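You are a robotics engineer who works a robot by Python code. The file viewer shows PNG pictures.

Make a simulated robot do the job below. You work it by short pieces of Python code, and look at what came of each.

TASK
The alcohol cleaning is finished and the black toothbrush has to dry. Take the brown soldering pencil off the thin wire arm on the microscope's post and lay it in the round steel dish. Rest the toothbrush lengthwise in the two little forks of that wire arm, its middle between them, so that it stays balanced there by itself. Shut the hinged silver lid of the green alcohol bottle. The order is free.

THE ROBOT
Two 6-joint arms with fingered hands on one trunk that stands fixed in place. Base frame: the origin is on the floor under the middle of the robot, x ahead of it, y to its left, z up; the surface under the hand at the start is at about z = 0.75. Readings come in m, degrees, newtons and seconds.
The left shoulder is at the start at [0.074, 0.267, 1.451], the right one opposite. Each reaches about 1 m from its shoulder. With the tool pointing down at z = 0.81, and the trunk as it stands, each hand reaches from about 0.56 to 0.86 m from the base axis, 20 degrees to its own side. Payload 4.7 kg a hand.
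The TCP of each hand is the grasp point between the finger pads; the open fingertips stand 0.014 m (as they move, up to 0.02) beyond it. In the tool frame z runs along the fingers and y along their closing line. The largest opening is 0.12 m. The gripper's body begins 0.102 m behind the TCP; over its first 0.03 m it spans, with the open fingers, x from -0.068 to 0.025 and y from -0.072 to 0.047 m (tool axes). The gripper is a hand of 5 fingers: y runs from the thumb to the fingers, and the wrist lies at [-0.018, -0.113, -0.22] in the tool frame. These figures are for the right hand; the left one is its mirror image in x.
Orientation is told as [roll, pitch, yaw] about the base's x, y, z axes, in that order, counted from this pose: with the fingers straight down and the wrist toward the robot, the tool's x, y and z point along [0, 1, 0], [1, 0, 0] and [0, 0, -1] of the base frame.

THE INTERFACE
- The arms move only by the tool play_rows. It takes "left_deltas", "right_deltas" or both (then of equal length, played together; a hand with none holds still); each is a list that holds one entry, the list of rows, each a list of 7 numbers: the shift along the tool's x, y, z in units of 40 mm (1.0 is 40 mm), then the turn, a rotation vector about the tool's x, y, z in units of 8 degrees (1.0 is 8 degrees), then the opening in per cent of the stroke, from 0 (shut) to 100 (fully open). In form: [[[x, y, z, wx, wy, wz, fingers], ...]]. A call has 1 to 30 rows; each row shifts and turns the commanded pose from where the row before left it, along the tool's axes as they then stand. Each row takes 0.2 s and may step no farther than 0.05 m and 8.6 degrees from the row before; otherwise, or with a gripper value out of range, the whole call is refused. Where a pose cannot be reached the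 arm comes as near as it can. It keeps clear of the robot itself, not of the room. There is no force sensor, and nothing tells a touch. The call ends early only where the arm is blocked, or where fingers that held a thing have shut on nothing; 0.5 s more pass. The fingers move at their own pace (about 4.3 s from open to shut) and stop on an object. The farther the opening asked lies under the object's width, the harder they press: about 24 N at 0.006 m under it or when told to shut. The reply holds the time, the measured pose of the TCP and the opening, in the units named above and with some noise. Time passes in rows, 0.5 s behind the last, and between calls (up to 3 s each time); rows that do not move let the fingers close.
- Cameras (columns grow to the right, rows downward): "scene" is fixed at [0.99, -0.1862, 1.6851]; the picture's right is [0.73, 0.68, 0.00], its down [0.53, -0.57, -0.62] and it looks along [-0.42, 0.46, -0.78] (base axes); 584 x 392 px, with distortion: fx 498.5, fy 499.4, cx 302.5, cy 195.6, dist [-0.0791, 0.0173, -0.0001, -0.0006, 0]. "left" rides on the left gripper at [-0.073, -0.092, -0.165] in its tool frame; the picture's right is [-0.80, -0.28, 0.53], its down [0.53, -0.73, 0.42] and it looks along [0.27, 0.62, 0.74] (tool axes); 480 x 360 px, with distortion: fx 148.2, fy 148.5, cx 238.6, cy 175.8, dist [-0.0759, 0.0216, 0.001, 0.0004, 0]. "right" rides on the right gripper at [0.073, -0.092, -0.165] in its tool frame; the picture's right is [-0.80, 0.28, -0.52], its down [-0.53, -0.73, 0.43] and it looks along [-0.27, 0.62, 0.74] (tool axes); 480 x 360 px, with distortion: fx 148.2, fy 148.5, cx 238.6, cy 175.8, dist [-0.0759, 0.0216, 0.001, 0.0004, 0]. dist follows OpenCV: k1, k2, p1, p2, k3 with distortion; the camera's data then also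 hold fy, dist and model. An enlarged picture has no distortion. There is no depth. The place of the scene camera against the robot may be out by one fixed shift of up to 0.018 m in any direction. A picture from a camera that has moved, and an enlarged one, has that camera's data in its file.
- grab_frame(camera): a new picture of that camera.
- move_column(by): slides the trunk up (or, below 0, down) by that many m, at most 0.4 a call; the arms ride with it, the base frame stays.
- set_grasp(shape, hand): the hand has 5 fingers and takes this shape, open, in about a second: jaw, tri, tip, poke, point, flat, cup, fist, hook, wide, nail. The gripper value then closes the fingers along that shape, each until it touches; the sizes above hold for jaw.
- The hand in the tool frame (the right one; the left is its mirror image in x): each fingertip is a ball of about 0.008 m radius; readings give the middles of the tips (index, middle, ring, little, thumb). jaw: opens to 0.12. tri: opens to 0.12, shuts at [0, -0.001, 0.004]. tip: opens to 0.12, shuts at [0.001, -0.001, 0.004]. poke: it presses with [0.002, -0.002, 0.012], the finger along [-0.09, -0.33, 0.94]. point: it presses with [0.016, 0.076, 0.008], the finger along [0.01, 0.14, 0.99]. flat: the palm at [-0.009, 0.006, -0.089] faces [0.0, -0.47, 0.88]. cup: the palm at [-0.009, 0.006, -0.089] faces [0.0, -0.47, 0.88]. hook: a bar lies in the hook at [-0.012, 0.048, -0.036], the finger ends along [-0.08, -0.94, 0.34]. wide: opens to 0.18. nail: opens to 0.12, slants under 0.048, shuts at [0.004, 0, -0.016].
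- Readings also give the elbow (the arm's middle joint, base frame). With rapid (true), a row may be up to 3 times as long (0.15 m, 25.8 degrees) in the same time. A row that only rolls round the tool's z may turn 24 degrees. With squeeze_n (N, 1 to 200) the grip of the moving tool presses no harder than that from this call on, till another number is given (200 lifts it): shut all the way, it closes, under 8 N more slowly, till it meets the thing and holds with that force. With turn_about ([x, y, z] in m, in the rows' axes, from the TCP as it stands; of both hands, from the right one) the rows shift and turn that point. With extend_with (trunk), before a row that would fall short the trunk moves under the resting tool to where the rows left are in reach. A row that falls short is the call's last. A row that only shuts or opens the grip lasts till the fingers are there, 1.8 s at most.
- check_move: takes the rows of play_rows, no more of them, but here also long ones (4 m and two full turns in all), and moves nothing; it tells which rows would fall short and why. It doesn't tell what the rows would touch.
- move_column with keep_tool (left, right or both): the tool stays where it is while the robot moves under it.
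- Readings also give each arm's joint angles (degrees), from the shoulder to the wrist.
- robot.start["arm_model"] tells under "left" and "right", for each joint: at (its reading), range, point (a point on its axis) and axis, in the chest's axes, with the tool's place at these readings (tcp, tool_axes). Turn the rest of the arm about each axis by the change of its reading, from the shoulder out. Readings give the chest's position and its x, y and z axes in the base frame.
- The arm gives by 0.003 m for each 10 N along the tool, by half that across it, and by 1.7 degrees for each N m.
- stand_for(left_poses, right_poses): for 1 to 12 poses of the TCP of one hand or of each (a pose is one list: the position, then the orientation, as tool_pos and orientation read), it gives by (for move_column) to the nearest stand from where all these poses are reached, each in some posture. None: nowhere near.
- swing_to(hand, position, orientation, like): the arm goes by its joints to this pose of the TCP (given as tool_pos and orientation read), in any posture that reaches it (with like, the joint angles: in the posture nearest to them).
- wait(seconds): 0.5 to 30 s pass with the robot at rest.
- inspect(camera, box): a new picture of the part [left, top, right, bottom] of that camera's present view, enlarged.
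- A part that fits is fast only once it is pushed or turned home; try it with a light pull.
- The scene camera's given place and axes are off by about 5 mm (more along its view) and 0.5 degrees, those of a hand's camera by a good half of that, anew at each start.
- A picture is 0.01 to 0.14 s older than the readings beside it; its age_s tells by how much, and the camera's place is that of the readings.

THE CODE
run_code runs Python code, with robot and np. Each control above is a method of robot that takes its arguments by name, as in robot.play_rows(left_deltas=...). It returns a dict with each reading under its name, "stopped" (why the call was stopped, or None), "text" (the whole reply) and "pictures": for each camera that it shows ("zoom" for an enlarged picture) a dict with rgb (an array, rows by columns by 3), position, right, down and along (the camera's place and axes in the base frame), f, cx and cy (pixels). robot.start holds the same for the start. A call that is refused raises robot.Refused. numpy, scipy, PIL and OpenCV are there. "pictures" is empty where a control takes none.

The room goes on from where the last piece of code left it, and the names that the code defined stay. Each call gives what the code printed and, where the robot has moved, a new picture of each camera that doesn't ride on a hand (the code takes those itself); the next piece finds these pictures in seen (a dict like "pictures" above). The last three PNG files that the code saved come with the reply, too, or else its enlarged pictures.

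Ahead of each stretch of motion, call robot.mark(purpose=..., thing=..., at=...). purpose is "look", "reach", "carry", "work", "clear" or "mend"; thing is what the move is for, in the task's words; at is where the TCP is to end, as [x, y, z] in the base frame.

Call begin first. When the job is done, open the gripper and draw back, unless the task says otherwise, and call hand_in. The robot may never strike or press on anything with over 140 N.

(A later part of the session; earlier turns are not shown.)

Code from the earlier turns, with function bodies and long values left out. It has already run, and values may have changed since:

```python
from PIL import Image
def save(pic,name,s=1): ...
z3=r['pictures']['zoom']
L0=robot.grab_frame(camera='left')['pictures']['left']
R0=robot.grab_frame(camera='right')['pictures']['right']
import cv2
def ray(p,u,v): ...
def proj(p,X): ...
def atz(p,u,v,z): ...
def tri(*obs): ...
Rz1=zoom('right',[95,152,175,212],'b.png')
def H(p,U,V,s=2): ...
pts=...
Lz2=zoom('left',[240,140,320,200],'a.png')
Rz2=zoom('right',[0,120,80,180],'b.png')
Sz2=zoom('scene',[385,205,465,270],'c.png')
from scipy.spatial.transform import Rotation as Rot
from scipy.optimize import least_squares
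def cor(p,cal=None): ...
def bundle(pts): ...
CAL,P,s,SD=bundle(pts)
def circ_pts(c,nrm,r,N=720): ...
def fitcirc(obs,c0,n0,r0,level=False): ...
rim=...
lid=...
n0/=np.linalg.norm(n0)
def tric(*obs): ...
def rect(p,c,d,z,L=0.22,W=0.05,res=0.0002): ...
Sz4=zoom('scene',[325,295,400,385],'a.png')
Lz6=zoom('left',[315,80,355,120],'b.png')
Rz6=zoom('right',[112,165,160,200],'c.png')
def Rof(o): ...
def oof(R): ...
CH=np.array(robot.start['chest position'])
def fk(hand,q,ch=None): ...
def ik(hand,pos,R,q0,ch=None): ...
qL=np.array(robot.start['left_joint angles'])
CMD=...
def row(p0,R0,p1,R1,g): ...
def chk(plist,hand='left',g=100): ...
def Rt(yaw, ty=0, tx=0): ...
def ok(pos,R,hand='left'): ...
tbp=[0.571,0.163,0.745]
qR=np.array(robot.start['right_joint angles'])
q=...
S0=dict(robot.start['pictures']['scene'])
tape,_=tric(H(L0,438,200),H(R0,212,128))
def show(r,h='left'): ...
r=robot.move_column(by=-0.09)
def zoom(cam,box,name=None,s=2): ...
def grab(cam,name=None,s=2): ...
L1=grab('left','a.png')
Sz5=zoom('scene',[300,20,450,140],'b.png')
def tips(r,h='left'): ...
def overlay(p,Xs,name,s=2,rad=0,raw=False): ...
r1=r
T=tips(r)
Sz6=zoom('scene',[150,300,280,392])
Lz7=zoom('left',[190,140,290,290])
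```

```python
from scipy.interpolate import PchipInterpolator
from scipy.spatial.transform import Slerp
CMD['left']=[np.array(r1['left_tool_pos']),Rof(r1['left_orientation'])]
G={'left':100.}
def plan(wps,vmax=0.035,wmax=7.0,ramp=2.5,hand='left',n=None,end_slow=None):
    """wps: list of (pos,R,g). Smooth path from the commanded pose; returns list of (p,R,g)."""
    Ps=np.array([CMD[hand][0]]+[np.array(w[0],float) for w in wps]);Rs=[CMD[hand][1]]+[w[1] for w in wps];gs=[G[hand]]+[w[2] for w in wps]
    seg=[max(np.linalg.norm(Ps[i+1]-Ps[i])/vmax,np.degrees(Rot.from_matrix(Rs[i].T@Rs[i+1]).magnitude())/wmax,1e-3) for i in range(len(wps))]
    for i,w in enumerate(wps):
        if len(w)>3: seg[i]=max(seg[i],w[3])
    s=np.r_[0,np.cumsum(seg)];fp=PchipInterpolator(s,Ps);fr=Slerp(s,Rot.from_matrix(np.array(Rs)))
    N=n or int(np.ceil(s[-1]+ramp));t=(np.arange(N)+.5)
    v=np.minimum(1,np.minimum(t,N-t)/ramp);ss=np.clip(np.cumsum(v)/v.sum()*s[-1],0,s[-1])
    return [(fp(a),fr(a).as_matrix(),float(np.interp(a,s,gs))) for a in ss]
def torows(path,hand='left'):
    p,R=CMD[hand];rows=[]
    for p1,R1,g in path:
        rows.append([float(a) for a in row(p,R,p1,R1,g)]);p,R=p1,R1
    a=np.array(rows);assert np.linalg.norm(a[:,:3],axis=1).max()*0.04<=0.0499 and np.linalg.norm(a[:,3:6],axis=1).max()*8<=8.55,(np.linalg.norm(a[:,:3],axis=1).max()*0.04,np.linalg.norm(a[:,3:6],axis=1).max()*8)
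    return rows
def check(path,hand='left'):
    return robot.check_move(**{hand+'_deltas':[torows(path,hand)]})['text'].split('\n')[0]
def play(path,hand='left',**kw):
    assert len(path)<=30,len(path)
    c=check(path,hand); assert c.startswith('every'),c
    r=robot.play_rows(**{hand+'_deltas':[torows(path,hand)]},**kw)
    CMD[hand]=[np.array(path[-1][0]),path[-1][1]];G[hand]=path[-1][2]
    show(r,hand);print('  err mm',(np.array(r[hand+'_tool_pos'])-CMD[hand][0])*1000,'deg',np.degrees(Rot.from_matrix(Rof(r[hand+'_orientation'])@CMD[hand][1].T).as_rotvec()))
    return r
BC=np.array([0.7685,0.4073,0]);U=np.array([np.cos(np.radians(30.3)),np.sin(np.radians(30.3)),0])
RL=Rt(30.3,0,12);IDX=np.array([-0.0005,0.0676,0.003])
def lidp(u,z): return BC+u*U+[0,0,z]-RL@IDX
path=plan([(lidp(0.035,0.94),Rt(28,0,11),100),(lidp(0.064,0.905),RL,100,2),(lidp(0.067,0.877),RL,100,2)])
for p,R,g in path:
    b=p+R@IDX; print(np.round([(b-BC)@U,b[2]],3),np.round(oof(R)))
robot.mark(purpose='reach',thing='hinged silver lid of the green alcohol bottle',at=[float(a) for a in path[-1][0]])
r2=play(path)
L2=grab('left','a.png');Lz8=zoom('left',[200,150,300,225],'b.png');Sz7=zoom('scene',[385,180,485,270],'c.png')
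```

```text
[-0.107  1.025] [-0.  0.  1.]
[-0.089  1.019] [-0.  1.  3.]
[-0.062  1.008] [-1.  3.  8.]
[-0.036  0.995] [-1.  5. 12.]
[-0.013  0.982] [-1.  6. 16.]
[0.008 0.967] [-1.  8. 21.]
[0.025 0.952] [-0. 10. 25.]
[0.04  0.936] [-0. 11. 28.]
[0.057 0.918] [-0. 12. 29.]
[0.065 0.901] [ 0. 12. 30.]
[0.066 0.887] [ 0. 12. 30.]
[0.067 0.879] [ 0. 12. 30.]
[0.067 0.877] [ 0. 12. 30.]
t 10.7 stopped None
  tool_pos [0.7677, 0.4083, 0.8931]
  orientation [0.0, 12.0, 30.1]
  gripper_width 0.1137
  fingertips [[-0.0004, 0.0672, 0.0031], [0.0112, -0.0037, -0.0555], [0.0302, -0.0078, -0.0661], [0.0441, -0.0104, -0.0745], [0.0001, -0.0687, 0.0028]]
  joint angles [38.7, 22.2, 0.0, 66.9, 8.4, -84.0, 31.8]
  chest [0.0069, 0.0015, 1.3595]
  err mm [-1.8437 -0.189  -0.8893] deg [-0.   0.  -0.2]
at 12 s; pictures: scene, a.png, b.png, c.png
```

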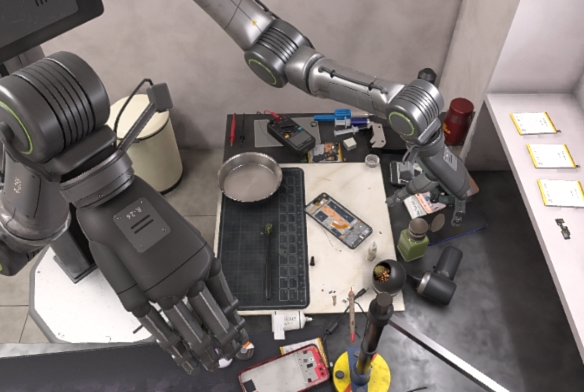

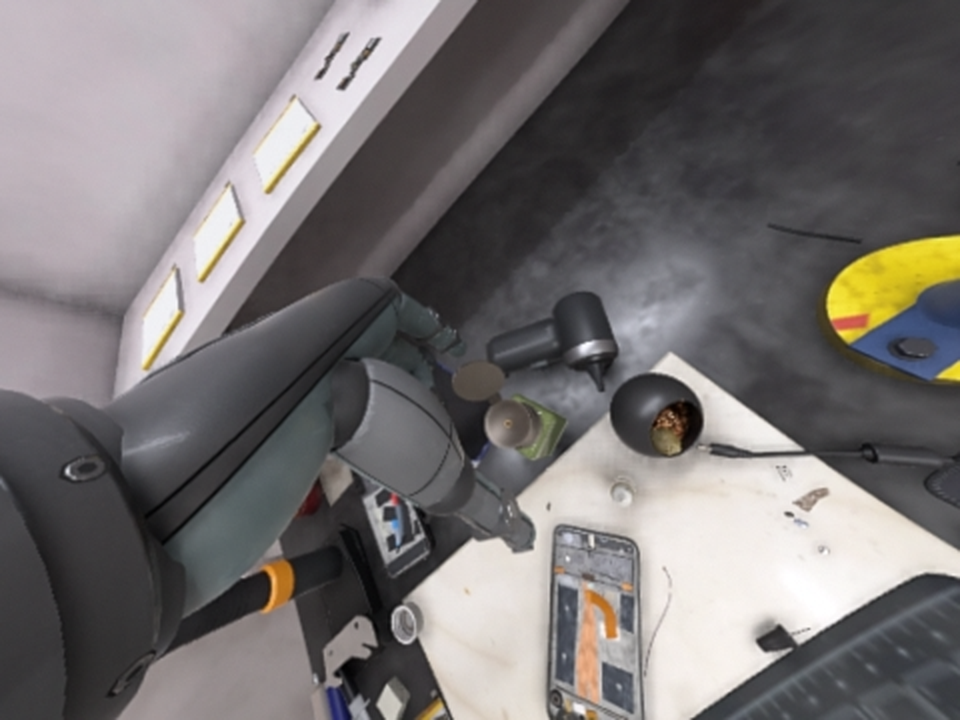

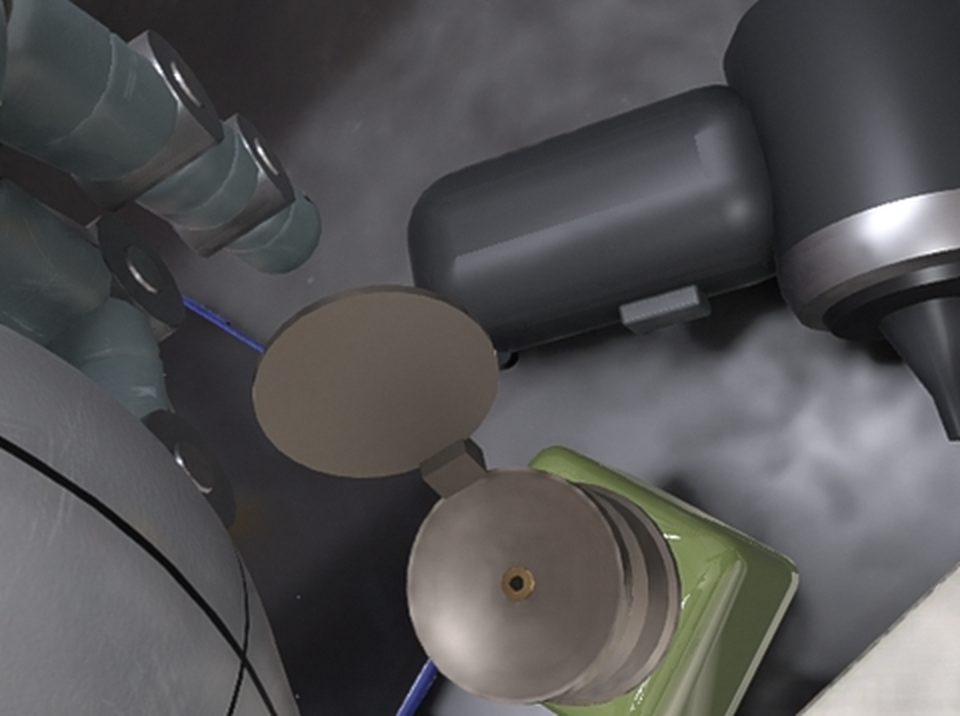

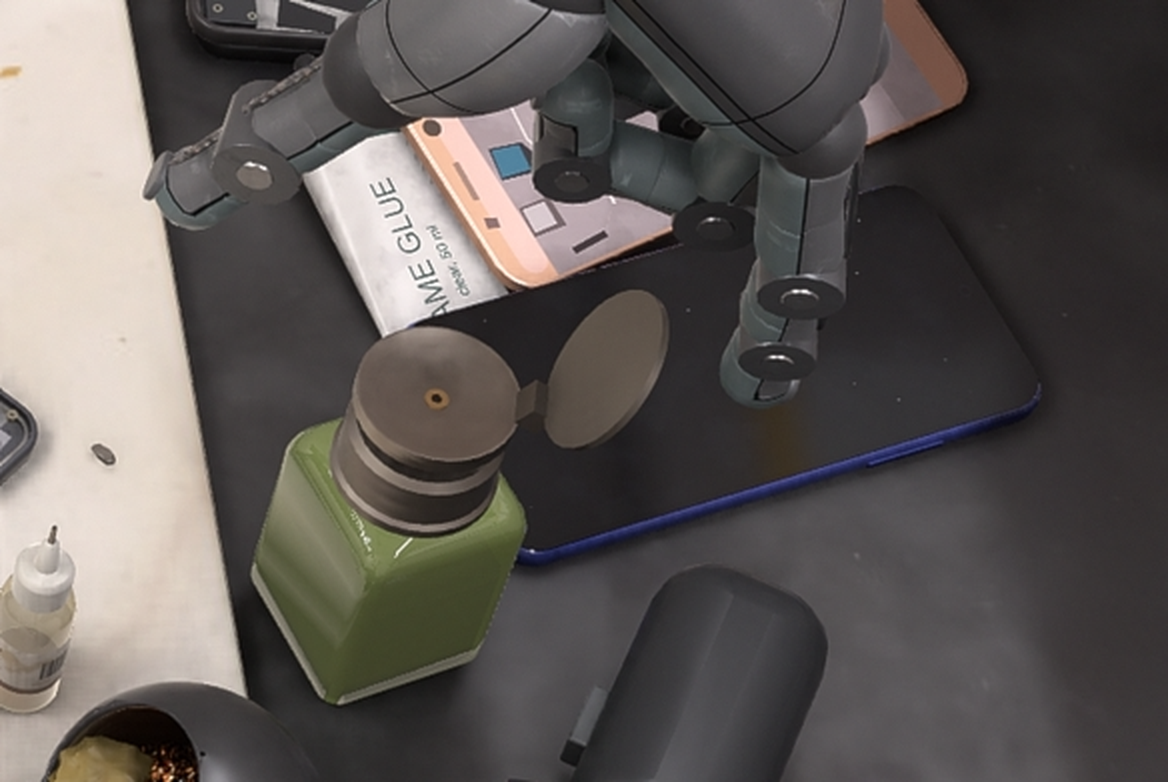

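```python
Lz9=zoom('left',[370,220,450,280],'a.png')
Lz10=zoom('left',[255,225,335,285],'b.png')
Lz11=zoom('left',[360,290,440,350],'c.png')
for n,q in (('usb',Lz9),('screw',Lz9),('pebble',Lz10),('needle',Lz11),('nozzle',Lz8),('nozzle',Lz7),('pebble',Lz7)): print(n,(proj(cor(q),P[n])+.5)*2-.5)
print(Lz8['position'],Lz9['position'],Lz8['along'],Lz9['along'])
```

```text
usb [254.2785 169.9199]
screw [488.1962 621.5562]
pebble [233.6967 305.962 ]
needle [519.0851 249.0844]
nozzle [520.4074 569.0075]
nozzle [580.2619  65.1669]
pebble [687.7886 191.7271]
[0.7568 0.3168 1.0748] [0.7568 0.3168 1.0749] [ 0.2604  0.4583 -0.8498] [ 0.2605  0.4583 -0.8498]
at 15 s; pictures: a.png, b.png, c.png
```

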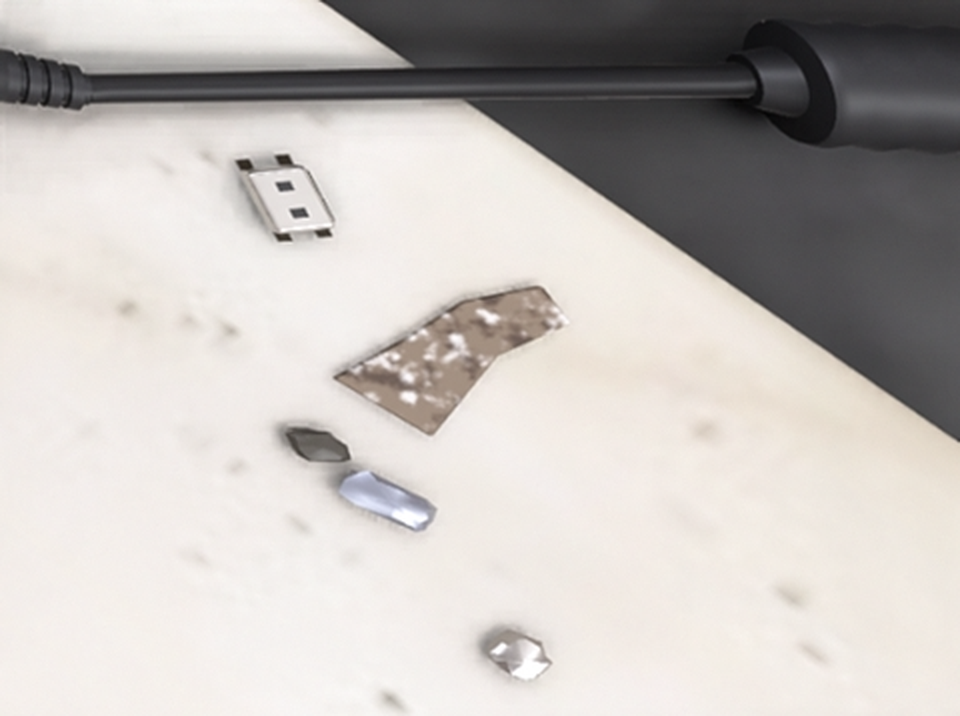

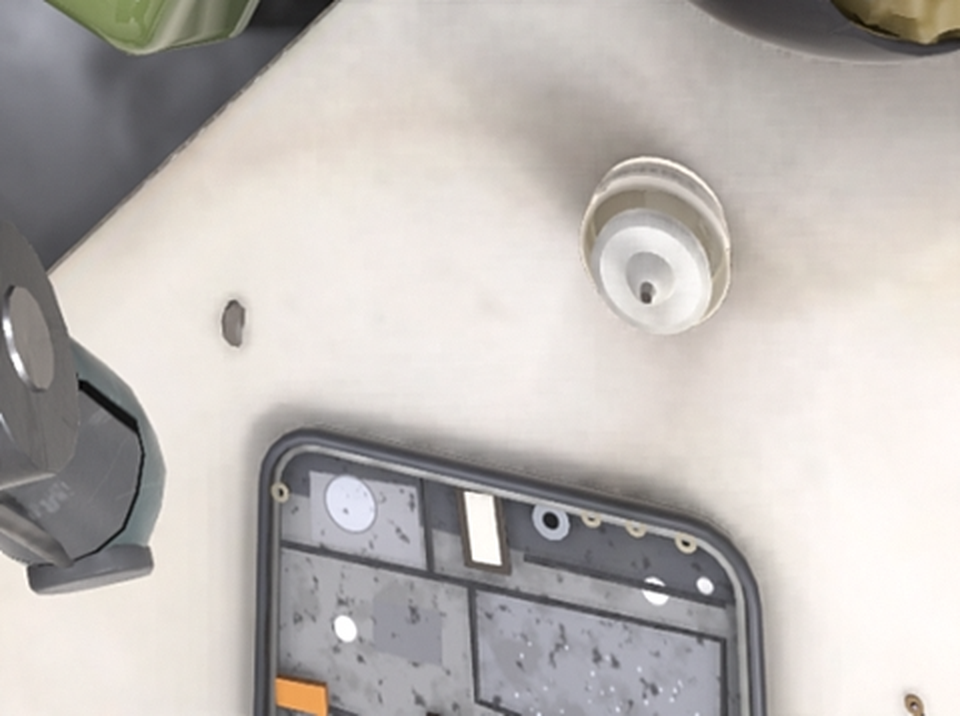

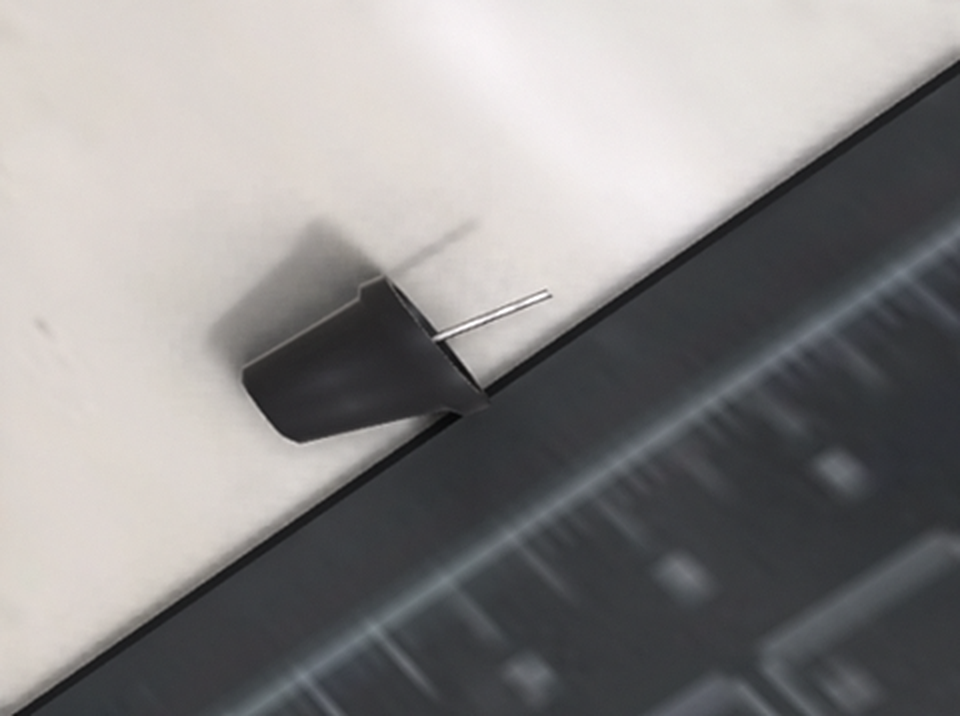

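```python
pts['usb']=[H(z3,466,233),H(Rz1,71,582),H(Lz9,292,200)]
pts['screw'].append(H(Lz9,517,654));pts['pebble']+= [H(Lz10,233,323),H(Lz7,689,192)]
pts['needle'].append(H(Lz11,550,293));pts['nozzle']+=[H(Lz8,517,583),H(Lz7,581,64)]
def bundle(pts):
    names=list(pts)
    X0=np.array([tri(*pts[n])[0] for n in names])
    cams=('scene','left','right')
    sig={'scene':np.r_[[0.009]*3,[np.radians(0.4)]*3],'left':np.r_[[0.0025]*3,[np.radians(0.27)]*3],'right':np.r_[[0.0025]*3,[np.radians(0.27)]*3]}
    shots=[]
    def sid(p):
        if p['cam']=='scene': return -1
        for i,(a,b) in enumerate(shots):
            if np.linalg.norm(a-p['position'])<0.001 and np.linalg.norm(b-p['along'])<0.003: return i
        shots.append((p['position'],p['along']));return len(shots)-1
    ob=[(i,p,u,v,sid(p)) for i,n in enumerate(names) for p,u,v in pts[n]]
    ns=len(shots);ss=np.r_[[0.0004]*3,[np.radians(0.06)]*3]
    Bs=np.array([np.array([p['right'],p['down'],p['along']]).T for _,p,_,_,_ in ob]);Os=np.array([o[1]['position'] for o in ob])
    xy=np.array([(lambda d:d[:2]/d[2])(np.linalg.solve(B,ray(p,u,v)[1])) for B,(_,p,u,v,_) in zip(Bs,ob)]);fs=np.array([o[1]['f'] for o in ob])
    ci=np.array([cams.index(o[1]['cam']) for o in ob]);si=np.array([o[4] for o in ob]);pi=np.array([o[0] for o in ob])
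    def f(x):
        cal=x[:18].reshape(3,6);sh=np.vstack([x[18:18+6*ns].reshape(-1,6),np.zeros(6)]);X=x[18+6*ns:].reshape(-1,3)
        c=cal[ci]+sh[si]
        d=np.einsum('nji,nj->ni',Bs,X[pi]-Os)-c[:,:3];d=Rot.from_rotvec(c[:,3:]).inv().apply(d)
        return np.r_[np.concatenate([cal[i]/sig[k] for i,k in enumerate(cams)]),(sh[:-1]/ss).ravel(),((d[:,:2]/d[:,2:]-xy)*fs[:,None]/0.7).ravel()]
    s=least_squares(f,np.r_[np.zeros(18+6*ns),X0.ravel()],x_scale=0.001)
    cal={c:s.x[6*i:6*i+6] for i,c in enumerate(cams)}
    C=np.linalg.inv(s.jac.T@s.jac);k=18+6*ns
    res=s.fun[k:].reshape(-1,2)
    for o,e in zip(ob,res):
        if np.abs(e).max()>2.5: print('big',names[o[0]],o[1]['cam'],o[4],e)
    print('shots',np.round(s.fun[18:k].reshape(-1,6),1).tolist())
    for c in cal: print(c,cal[c][:3],np.degrees(cal[c][3:]))
    return cal,dict(zip(names,s.x[k:].reshape(-1,3))),s,dict(zip(names,np.sqrt(np.diag(C))[k:].reshape(-1,3)))
CAL,P,s,SD=bundle(pts)
for n in P: print(n,P[n],SD[n])
rim2=rim+[H(Lz8,*a) for a in [(408,590),(520,468),(626,590),(520,702),(435,665),(595,505)]]
lid2=lid+[H(Lz8,*a) for a in [(254,390),(360,477),(497,375),(380,292),(290,455),(465,325)]]
print('rim',fitcirc(rim2,P['nozzle'],None,0.02,True))
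x,sd=fitcirc(lid2,P['nozzle']+[0.025,0.025,0.025],n0,0.02);print('lid',x[:4],np.degrees(x[4:]),sd)
print('hinge',tric(H(Sz2,628,258),H(Lz2,322,299),H(Rz2,392,324),H(Lz8,455,474)))
print(tips(r2)[0])
overlay(Sz7,tips(r2)[[0,4]],'a.png',rad=0.008);overlay(Lz8,tips(r2)[[0,4]],'b.png',rad=0.008)
```

```text
shots [[0.2, -0.1, -0.1, 0.1, 0.5, 0.1], [-0.0, -0.0, -0.2, -0.1, -0.1, -0.1], [0.2, 0.1, 0.2, -0.2, -0.1, -0.0], [-0.3, -0.1, 0.1, 0.1, -0.4, -0.1]]
scene [-0.0031  0.0018  0.0065] [-0.1878  0.222  -0.7747]
left [ 0.0014 -0.0017  0.0028] [0.0819 0.0439 0.0219]
right [-0.0004 -0.0004 -0.0035] [-0.0683 -0.1763 -0.087 ]
tip [0.7773 0.1677 0.9247] [0.0015 0.0017 0.0019]
end [0.8417 0.0953 0.9252] [0.0016 0.0018 0.002 ]
f1n [0.7874 0.1463 0.9261] [0.0015 0.0017 0.0019]
f1f [0.7977 0.1551 0.9258] [0.0015 0.0017 0.002 ]
f2n [0.8205 0.109  0.9255] [0.0016 0.0018 0.002 ]
f2f [0.8308 0.118  0.9258] [0.0016 0.0018 0.002 ]
bolt_n [0.8348 0.0884 0.7698] [0.0018 0.002  0.0022]
bolt_l [0.8339 0.1391 0.7748] [0.0017 0.0019 0.0022]
usb [0.7431 0.2105 0.7603] [0.0015 0.0019 0.002 ]
nozzle [0.768  0.4056 0.846 ] [0.0014 0.0015 0.0022]
dot [0.5756 0.2102 0.7597] [0.0015 0.002  0.0021]
needle [0.6475 0.2162 0.7641] [0.0015 0.0019 0.002 ]
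screw [0.6945 0.1987 0.7591] [0.0015 0.0019 0.002 ]
c1 [0.646  0.1214 0.7597] [0.0016 0.002  0.0021]
c2 [0.6728 0.1481 0.7591] [0.0016 0.002  0.0021]
spot [0.5036 0.2092 0.7599] [0.0015 0.002  0.0021]
posttop [0.864  0.1106 1.0806] [0.0016 0.0017 0.0019]
dishc [0.3896 0.2827 0.7709] [0.0016 0.0021 0.0023]
pebble [0.6929 0.3933 0.7592] [0.0014 0.0017 0.0023]
tb_end [0.6295 0.1064 0.762 ] [0.0016 0.0021 0.0021]
rim (array([0.768 , 0.4057, 0.8479, 0.0194]), np.float64(0.00028247785740637165))
lid [0.7969 0.4226 0.8695 0.0201] [  61.3264 -150.1046] 0.0003202495541816042
hinge (array([0.7855, 0.4159, 0.8513]), [0.0001, 0.0003, 0.0002, 0.0001])
[0.8242 0.4406 0.8761]
at 15 s; pictures: a.png, b.png
```

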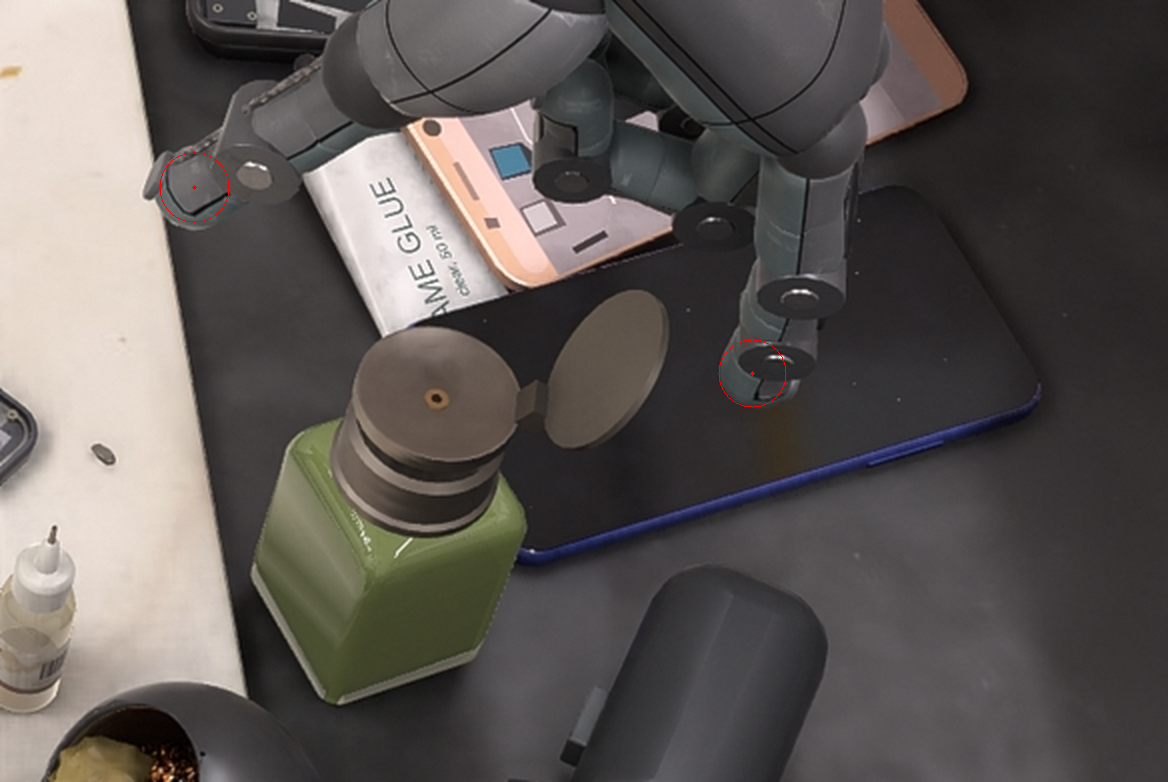

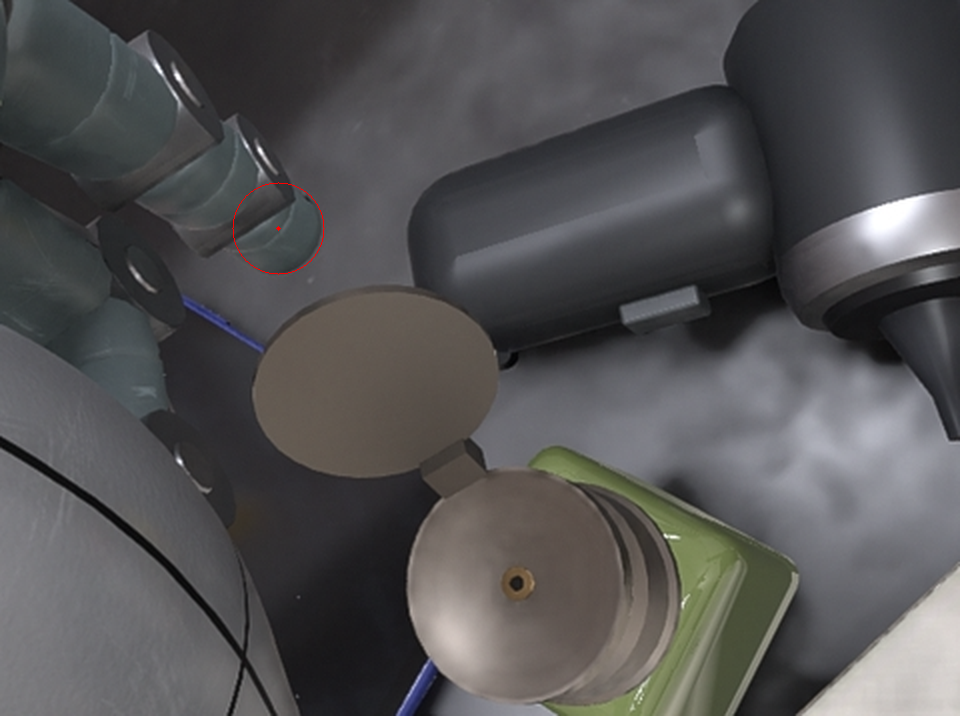

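```python
BC=np.array([0.768,0.4057,0]);U=np.array([np.cos(np.radians(30.1)),np.sin(np.radians(30.1)),0])
CMD['left'][0]=np.array(r2['left_tool_pos'])
w=[(0.047,0.877),(0.0325,0.8805),(0.0157,0.8808),(0.001,0.873),(-0.005,0.8645),(-0.0065,0.8588)]
path=plan([(lidp(*a),RL,100) for a in w],vmax=0.008,ramp=2.5)
print(len(path))
robot.mark(purpose='work',thing='hinged silver lid of the green alcohol bottle',at=[float(a) for a in path[-1][0]])
r3=play(path);print(tips(r3)[0])
Lz12=zoom('left',[200,150,280,210],'b.png');Sz8=zoom('scene',[385,205,465,270],'c.png');R1=grab('right','a.png')
```

```text
14
t 18.3 stopped None
  tool_pos [0.7076, 0.3698, 0.8786]
  orientation [0.0, 11.9, 30.1]
  gripper_width 0.1138
  fingertips [[-0.0004, 0.0672, 0.0031], [0.0112, -0.0037, -0.0555], [0.0302, -0.0078, -0.0661], [0.0441, -0.0104, -0.0745], [0.0001, -0.0687, 0.0028]]
  joint angles [30.0, 18.4, 0.0, 82.7, 4.7, -90.9, 34.0]
  chest [0.0064, 0.0012, 1.3595]
  err mm [ 2.0273 -0.0258  2.8107] deg [ 0.0503 -0.0864 -0.2   ]
[0.7641 0.4021 0.8617]
at 20 s; pictures: scene, b.png, c.png, a.png
```

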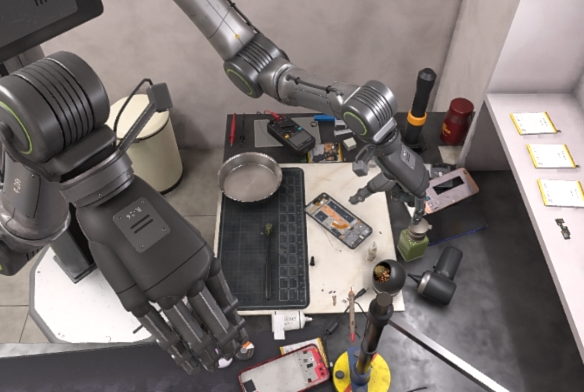

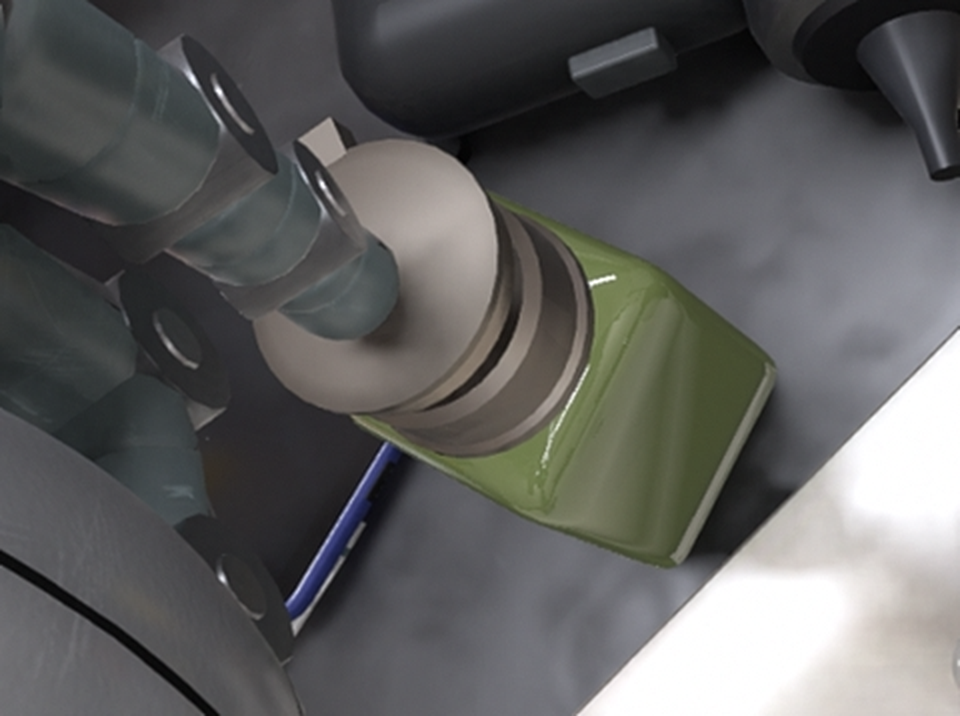

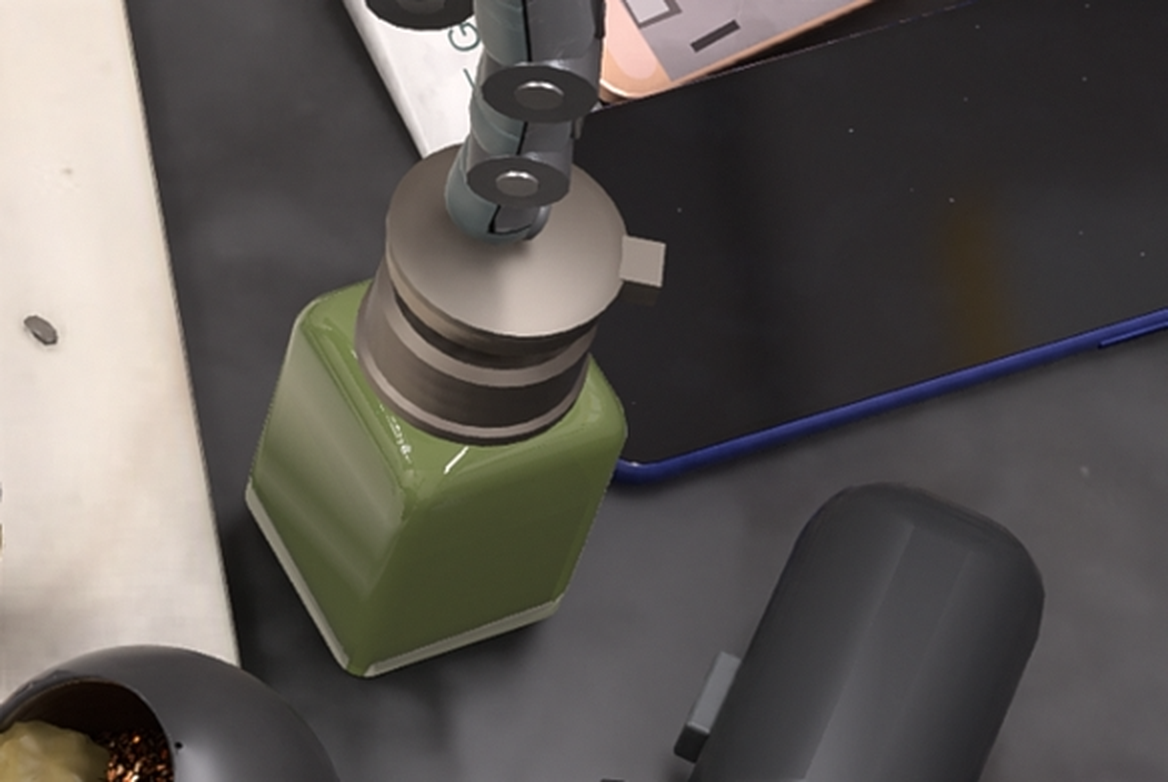

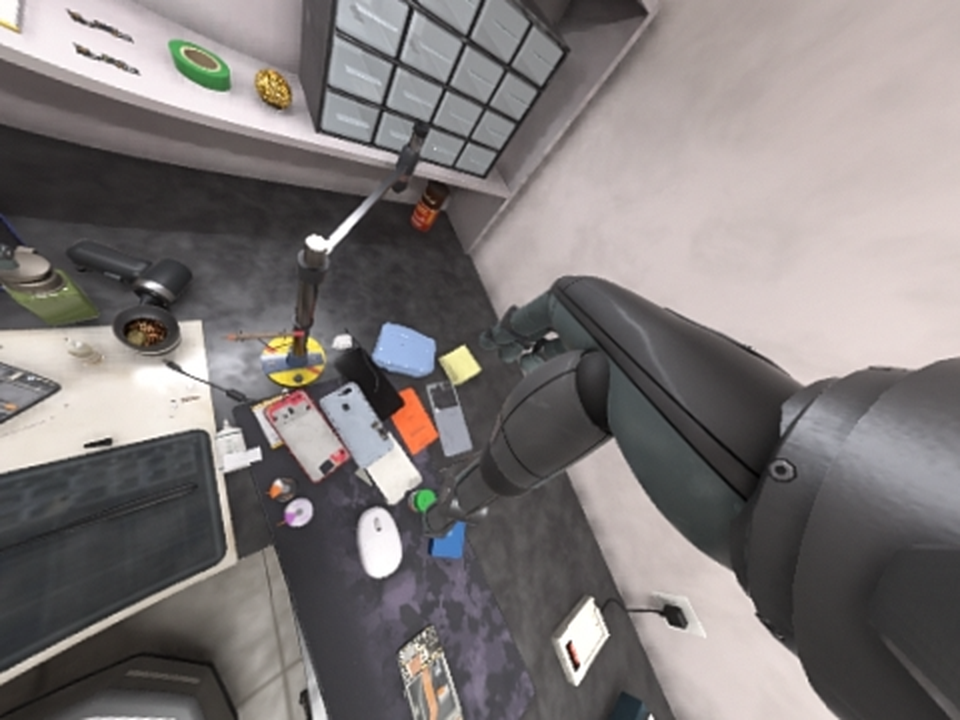

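```python
Rz7=zoom('right',[0,112,50,162],'a.png')
lc=[H(Sz8,*a) for a in [(387,228),(420,298),(520,336),(595,313),(622,215),(425,158),(590,175)]]+[H(Lz12,*a) for a in [(400,139),(497,250),(350,413),(256,335),(460,355),(470,172),(290,392)]]
x,sd=fitcirc(lc,P['nozzle'],np.array([0.05,0.05,0.997]),0.02);print('lid',x[:4],np.degrees(x[4:]),sd)
print(Lz12['position'],grab('left')['position'])
Rz8=zoom('right',[100,145,170,197],'b.png')
```

```text
lid [0.7677 0.4067 0.8499 0.0204] [-0.5458 74.9929] 0.0003732342177133184
[0.6951 0.2799 1.0603] [0.6935 0.2782 1.0596]
at 20 s; pictures: a.png, b.png
```

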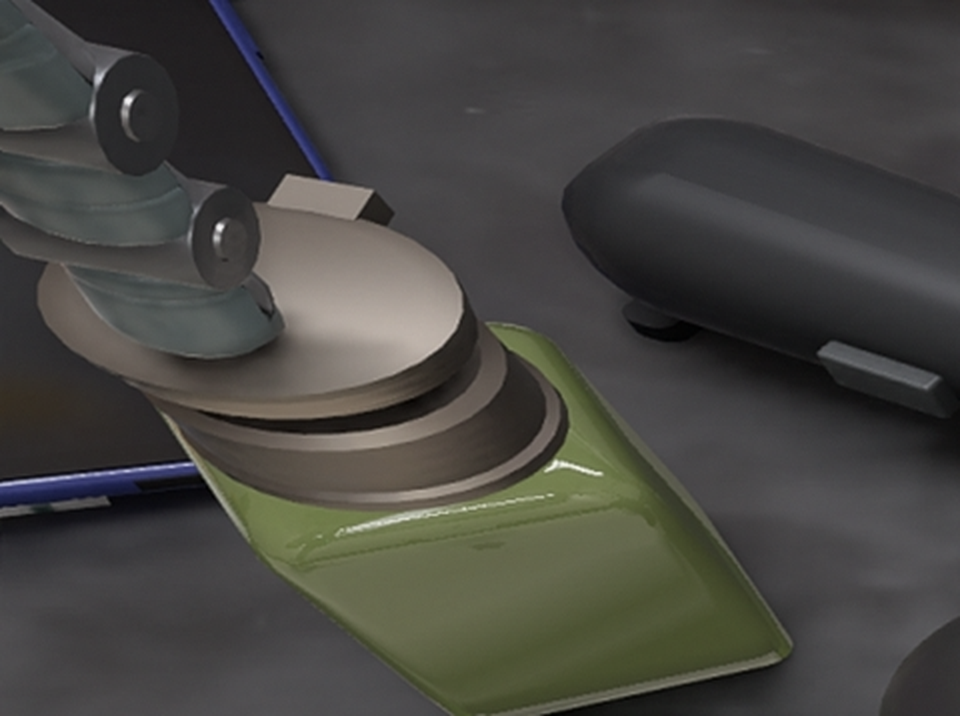

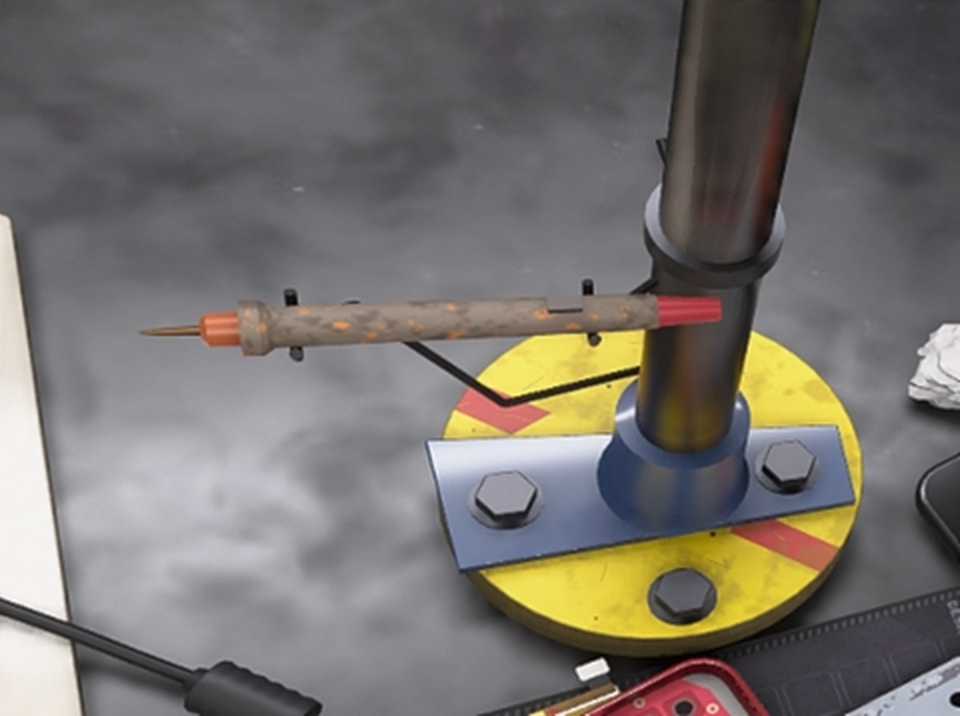

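```python
Ms=[]
for rr,pp in ((robot.start,L0),(r1,L1),(r2,L2),(r3,Lz12)):
    R=Rof(rr['left_orientation']);B=np.array([pp['right'],pp['down'],pp['along']]).T
    Ms.append((R.T@(pp['position']-rr['left_tool_pos']),R.T@B))
MP=np.mean([m[0] for m in Ms],0);MR=Rot.from_matrix([m[1] for m in Ms]).mean().as_matrix();print([m[0] for m in Ms])
def toolpose(p=None):
    p=grab('left') if p is None else p
    R=Rot.from_matrix(np.array([p['right'],p['down'],p['along']]).T@MR.T).as_matrix();return p['position']-R@MP,R
tp=toolpose();print(tp[0],oof(tp[1]),'cmd',CMD['left'][0])
for n,a in (('tip',(139,333)),('end',(720,309)),('f1n',(297,355)),('f1f',(291,293)),('f2n',(594,339)),('f2f',(588,284)),('bolt_l',(505,493)),('bolt_n',(682,594))): pts[n].append(H(Rz8,*a))
CAL,P,s,SD=bundle(pts)
def forks():
    f1=(P['f1n']+P['f1f'])/2;f2=(P['f2n']+P['f2f'])/2;d=f2-f1;e=P['end']-P['tip']
    print('f1',f1,'f2',f2,'mid',(f1+f2)/2,'yaw',np.degrees(np.arctan2(d[1],d[0]))+90,'pencil',(P['end']+P['tip'])/2,np.degrees(np.arctan2(e[1],e[0]))+90,SD['f1n'])
    return f1,f2
f1,f2=forks();FM=(f1+f2)/2
RP=Rt(41.7,6);NP=np.array([-0.003,0,-0.012])
CMD['left'][0]=tp[0]
p0=tp[0];pg=FM-RP@NP
path=plan([(p0+[0.001,-0.003,0.025],RL,100,1.5),(pg+[-0.045,0.11,0.06],Rt(37,3,5),45),(pg+[-0.004,0.008,0.05],RP,22),(pg+[0,0,0.032],RP,22,1.5)],vmax=0.03)
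for p,R,g in path: print(p,round(g))
robot.mark(purpose='reach',thing='brown soldering pencil',at=[float(a) for a in pg])
r4=play(path)
```

```text
[array([-0.0737, -0.092 , -0.165 ]), array([-0.0742, -0.0922, -0.1648]), array([-0.0737, -0.092 , -0.1662]), array([-0.0715, -0.0922, -0.1663])]
[0.7061 0.37   0.8788] [-0.0656 11.5816 30.1392] cmd [0.7056 0.3698 0.8758]
big bolt_l scene -1 [ 2.6038 -0.4483]
shots [[0.1, -0.1, -0.3, 0.1, 0.5, 0.1], [-0.2, 0.9, -0.0, -1.1, -0.5, -0.4], [0.2, -0.9, -0.2, 1.1, 0.5, 0.3], [0.3, 0.1, 0.4, -0.1, -0.1, -0.0], [-0.3, -0.1, 0.1, 0.1, -0.4, -0.1]]
scene [-0.0028  0.0024  0.006 ] [-0.1867  0.1809 -0.7477]
left [ 0.0019 -0.0017  0.0031] [0.0513 0.0771 0.0118]
right [-0.0002 -0.0008 -0.0039] [-0.0381 -0.097  -0.1093]
f1 [0.7927 0.1502 0.9251] f2 [0.8258 0.113  0.9248] mid [0.8092 0.1316 0.925 ] yaw 41.70010009822952 pencil [0.8095 0.131  0.9241] 41.62740503424867 [0.0015 0.0017 0.0019]
[0.7061 0.3699 0.8821] 100
[0.7064 0.3691 0.8917] 100
[0.7074 0.3662 0.9066] 98
[0.7126 0.3545 0.9226] 88
[0.7223 0.3333 0.9395] 78
[0.7348 0.3062 0.9549] 68
[0.7481 0.277  0.9666] 58
[0.7604 0.2492 0.9724] 48
[0.7716 0.2222 0.9723] 41
[0.7841 0.1907 0.9705] 35
[0.7955 0.1616 0.9675] 29
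[0.8032 0.1427 0.9636] 23
[0.8068 0.1353 0.9555] 22
[0.808  0.1331 0.9475] 22
[0.8081 0.1329 0.9447] 22
t 23.9 stopped None
  tool_pos [0.8088, 0.1324, 0.9438]
  orientation [-5.8, 0.1, 41.7]
  gripper_width 0.027
  fingertips [[-0.0035, 0.0217, -0.0158], [0.0107, -0.0055, -0.056], [0.0297, -0.0091, -0.0664], [0.043, -0.01, -0.0742], [-0.0019, -0.0225, -0.0164]]
  joint angles [45.7, -6.2, 0.0, 68.0, -27.8, -85.7, 56.0]
  chest [0.0073, -0.0004, 1.3604]
  err mm [ 0.72   -0.4788 -0.9129] deg [ 0.0828  0.2077 -0.0002]
at 24 s; pictures: scene
```

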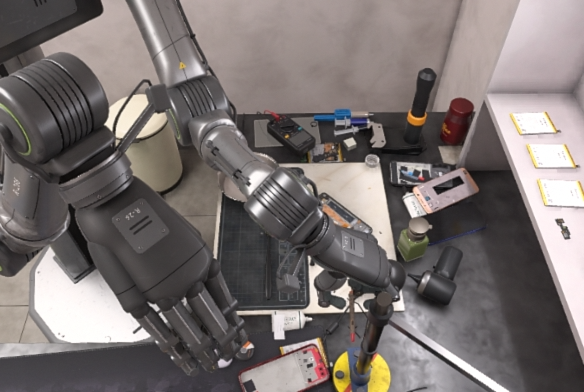

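```python
def zat(cam,X,w,name=None,ref=None):
    ref=ref or grab(cam)
    u,v=proj(cor(ref),X);Hh,W=ref['rgb'].shape[:2];h=w*Hh/W
    u=np.clip(u,w/2,W-w/2);v=np.clip(v,h/2,Hh-h/2)
    return zoom(cam,[u-w/2,v-h/2,u+w/2,v+h/2],name)
tp=toolpose();print(tp[0],oof(tp[1]),'cmd',CMD['left'][0])
Lz13=zat('left',FM+[0,0,0.005],100,'a.png');Sz9=zat('scene',FM+[0,0,0.03],110,'b.png');Rz9=zat('right',FM+[0,0,0.03],100,'c.png')
```

```text
[0.8078 0.1327 0.9434] [-5.7751  0.0739 41.7376] cmd [0.8081 0.1329 0.9447]
at 24 s; pictures: a.png, b.png, c.png
```

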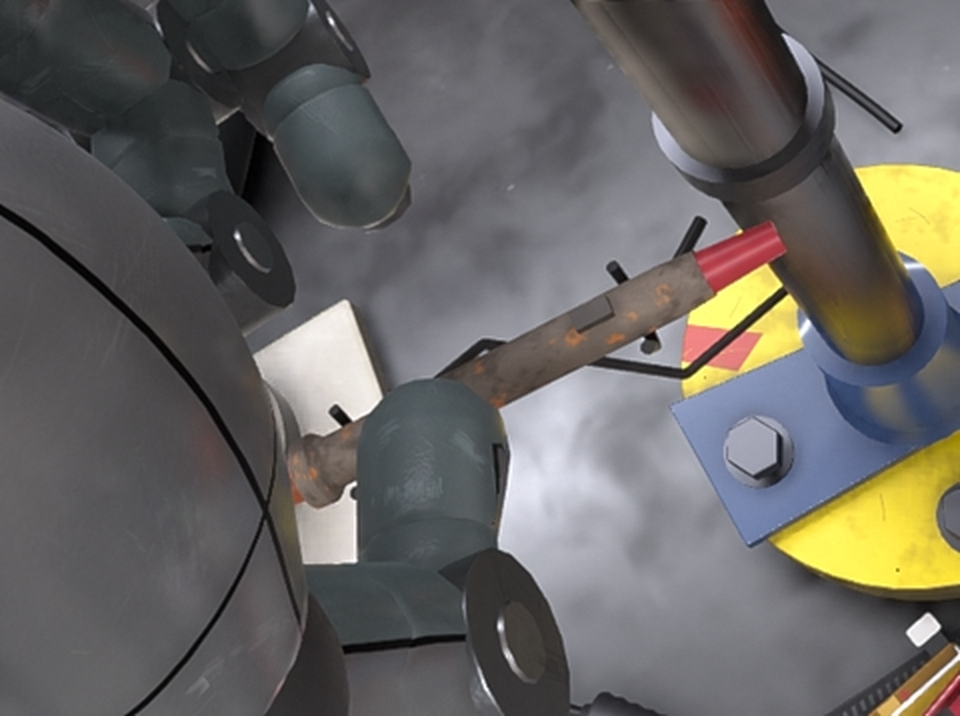

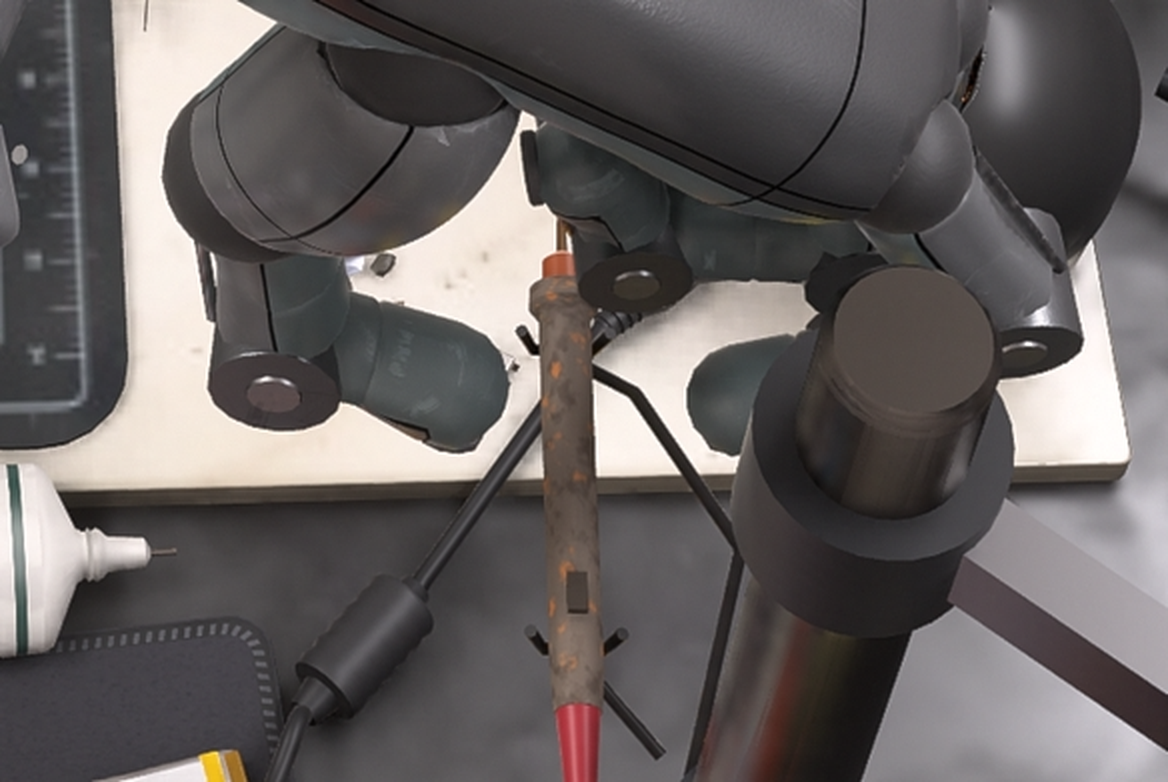

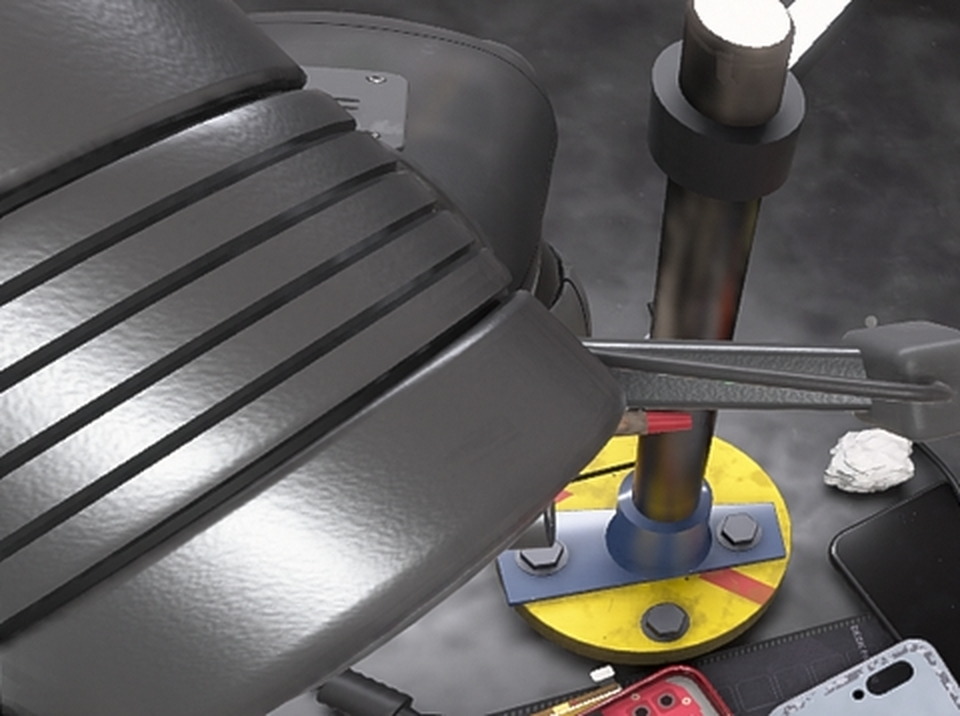

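```python
for n,a in (('f2f',(614,266)),('f2n',(649,346)),('f1f',(335,410)),('end',(778,240))): pts[n].append(H(Lz13,*a))
pts['bolt_l']=pts['bolt_l'][1:]+[H(Lz13,752,447)];pts['bolt_n']=pts['bolt_n'][1:]+[H(Sz4,388,683)]
CAL,P,s,SD=bundle(pts);f1,f2=forks();FM=(f1+f2)/2
tp=toolpose(Lz13);T=tp[0]+np.array(r4['left_fingertips'])[[0,4]]@tp[1].T;print(T,T.mean(0))
overlay(Lz13,T,'a.png',rad=0.008);overlay(Sz9,T,'b.png',rad=0.008)
for i in range(3): a=toolpose();print(a[0],oof(a[1]))
print('thumb IP pin',tp[1].T@(tric(H(Sz9,272,395),H(Lz13,522,640))[0]-tp[0]))
print('mid DIP pin',tp[1].T@(tric(H(Sz9,636,285),H(Lz13,255,245))[0]-tp[0]))
t8=toolpose(Lz8);print('mid PIP pin',t8[1].T@(tric(H(Sz7,712,226),H(Lz8,148,268))[0]-t8[0]))
Sz10=zoom('scene',[385,205,465,270],'c.png')
```

```text
Traceback (most recent call last):
  File "code23", line 4, in <module>
    CAL,P,s,SD=bundle(pts);f1,f2=forks();FM=(f1+f2)/2
               ~~~~~~^^^^^
  File "code18", line 16, in bundle
    ob=[(i,p,u,v,sid(p)) for i,n in enumerate(names) for p,u,v in pts[n]]
                 ~~~^^^
  File "code18", line 12, in sid
    if p['cam']=='scene': return -1
       ~^^^^^^^
KeyError: 'cam'
at 24 s; pictures: none, as the robot has not moved
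```

```python
Sz4['cam']='scene';Lz6['cam']='left';Rz6['cam']='right'
CAL,P,s,SD=bundle(pts);f1,f2=forks();FM=(f1+f2)/2
tp=toolpose(Lz13);T=tp[0]+np.array(r4['left_fingertips'])[[0,4]]@tp[1].T;print(T,T.mean(0))
overlay(Lz13,T,'a.png',rad=0.008);overlay(Sz9,T,'b.png',rad=0.008)
for i in range(3): a=toolpose();print(a[0],oof(a[1]))
print('thumb IP pin',tp[1].T@(tric(H(Sz9,272,395),H(Lz13,522,640))[0]-tp[0]))
print('mid DIP pin',tp[1].T@(tric(H(Sz9,636,285),H(Lz13,255,245))[0]-tp[0]))
t8=toolpose(Lz8);print('mid PIP pin',t8[1].T@(tric(H(Sz7,712,226),H(Lz8,148,268))[0]-t8[0]))
Sz10=zoom('scene',[385,205,465,270],'c.png')
```

```text
shots [[0.1, -0.3, -0.1, 0.1, 0.5, -0.1], [-0.2, 0.9, -0.0, -1.3, -0.5, -0.4], [0.1, -0.8, -0.2, 1.2, 0.5, 0.4], [0.4, -0.8, -0.1, 0.5, 0.1, -0.4], [0.1, 1.0, 0.3, -0.5, -0.0, 0.7], [-0.4, -0.0, 0.1, 0.1, -0.5, -0.1]]
scene [-0.0052  0.0025  0.0087] [-0.1951  0.2844 -0.5515]
left [ 0.0036 -0.0014  0.0036] [0.0782 0.0587 0.1725]
right [-0.0019  0.0013 -0.0036] [-0.1267 -0.0126  0.0347]
f1 [0.7911 0.1495 0.9241] f2 [0.8241 0.1123 0.9237] mid [0.8076 0.1309 0.9239] yaw 41.58794633473415 pencil [0.8077 0.1304 0.9229] 41.36311320828438 [0.0012 0.0014 0.0017]
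[[0.8253 0.1458 0.9594]
 [0.7912 0.1176 0.9599]] [0.8082 0.1317 0.9597]
[0.8078 0.1327 0.9434] [-5.7751  0.0739 41.7376]
[0.8078 0.1327 0.9434] [-5.7751  0.0739 41.7376]
[0.8078 0.1327 0.9434] [-5.7751  0.0739 41.7376]
thumb IP pin [-0.0107 -0.0495 -0.0215]
mid DIP pin [ 0.0018  0.0037 -0.0338]
mid PIP pin [ 0.0015  0.0363 -0.0345]
at 24 s; pictures: a.png, b.png, c.png
```

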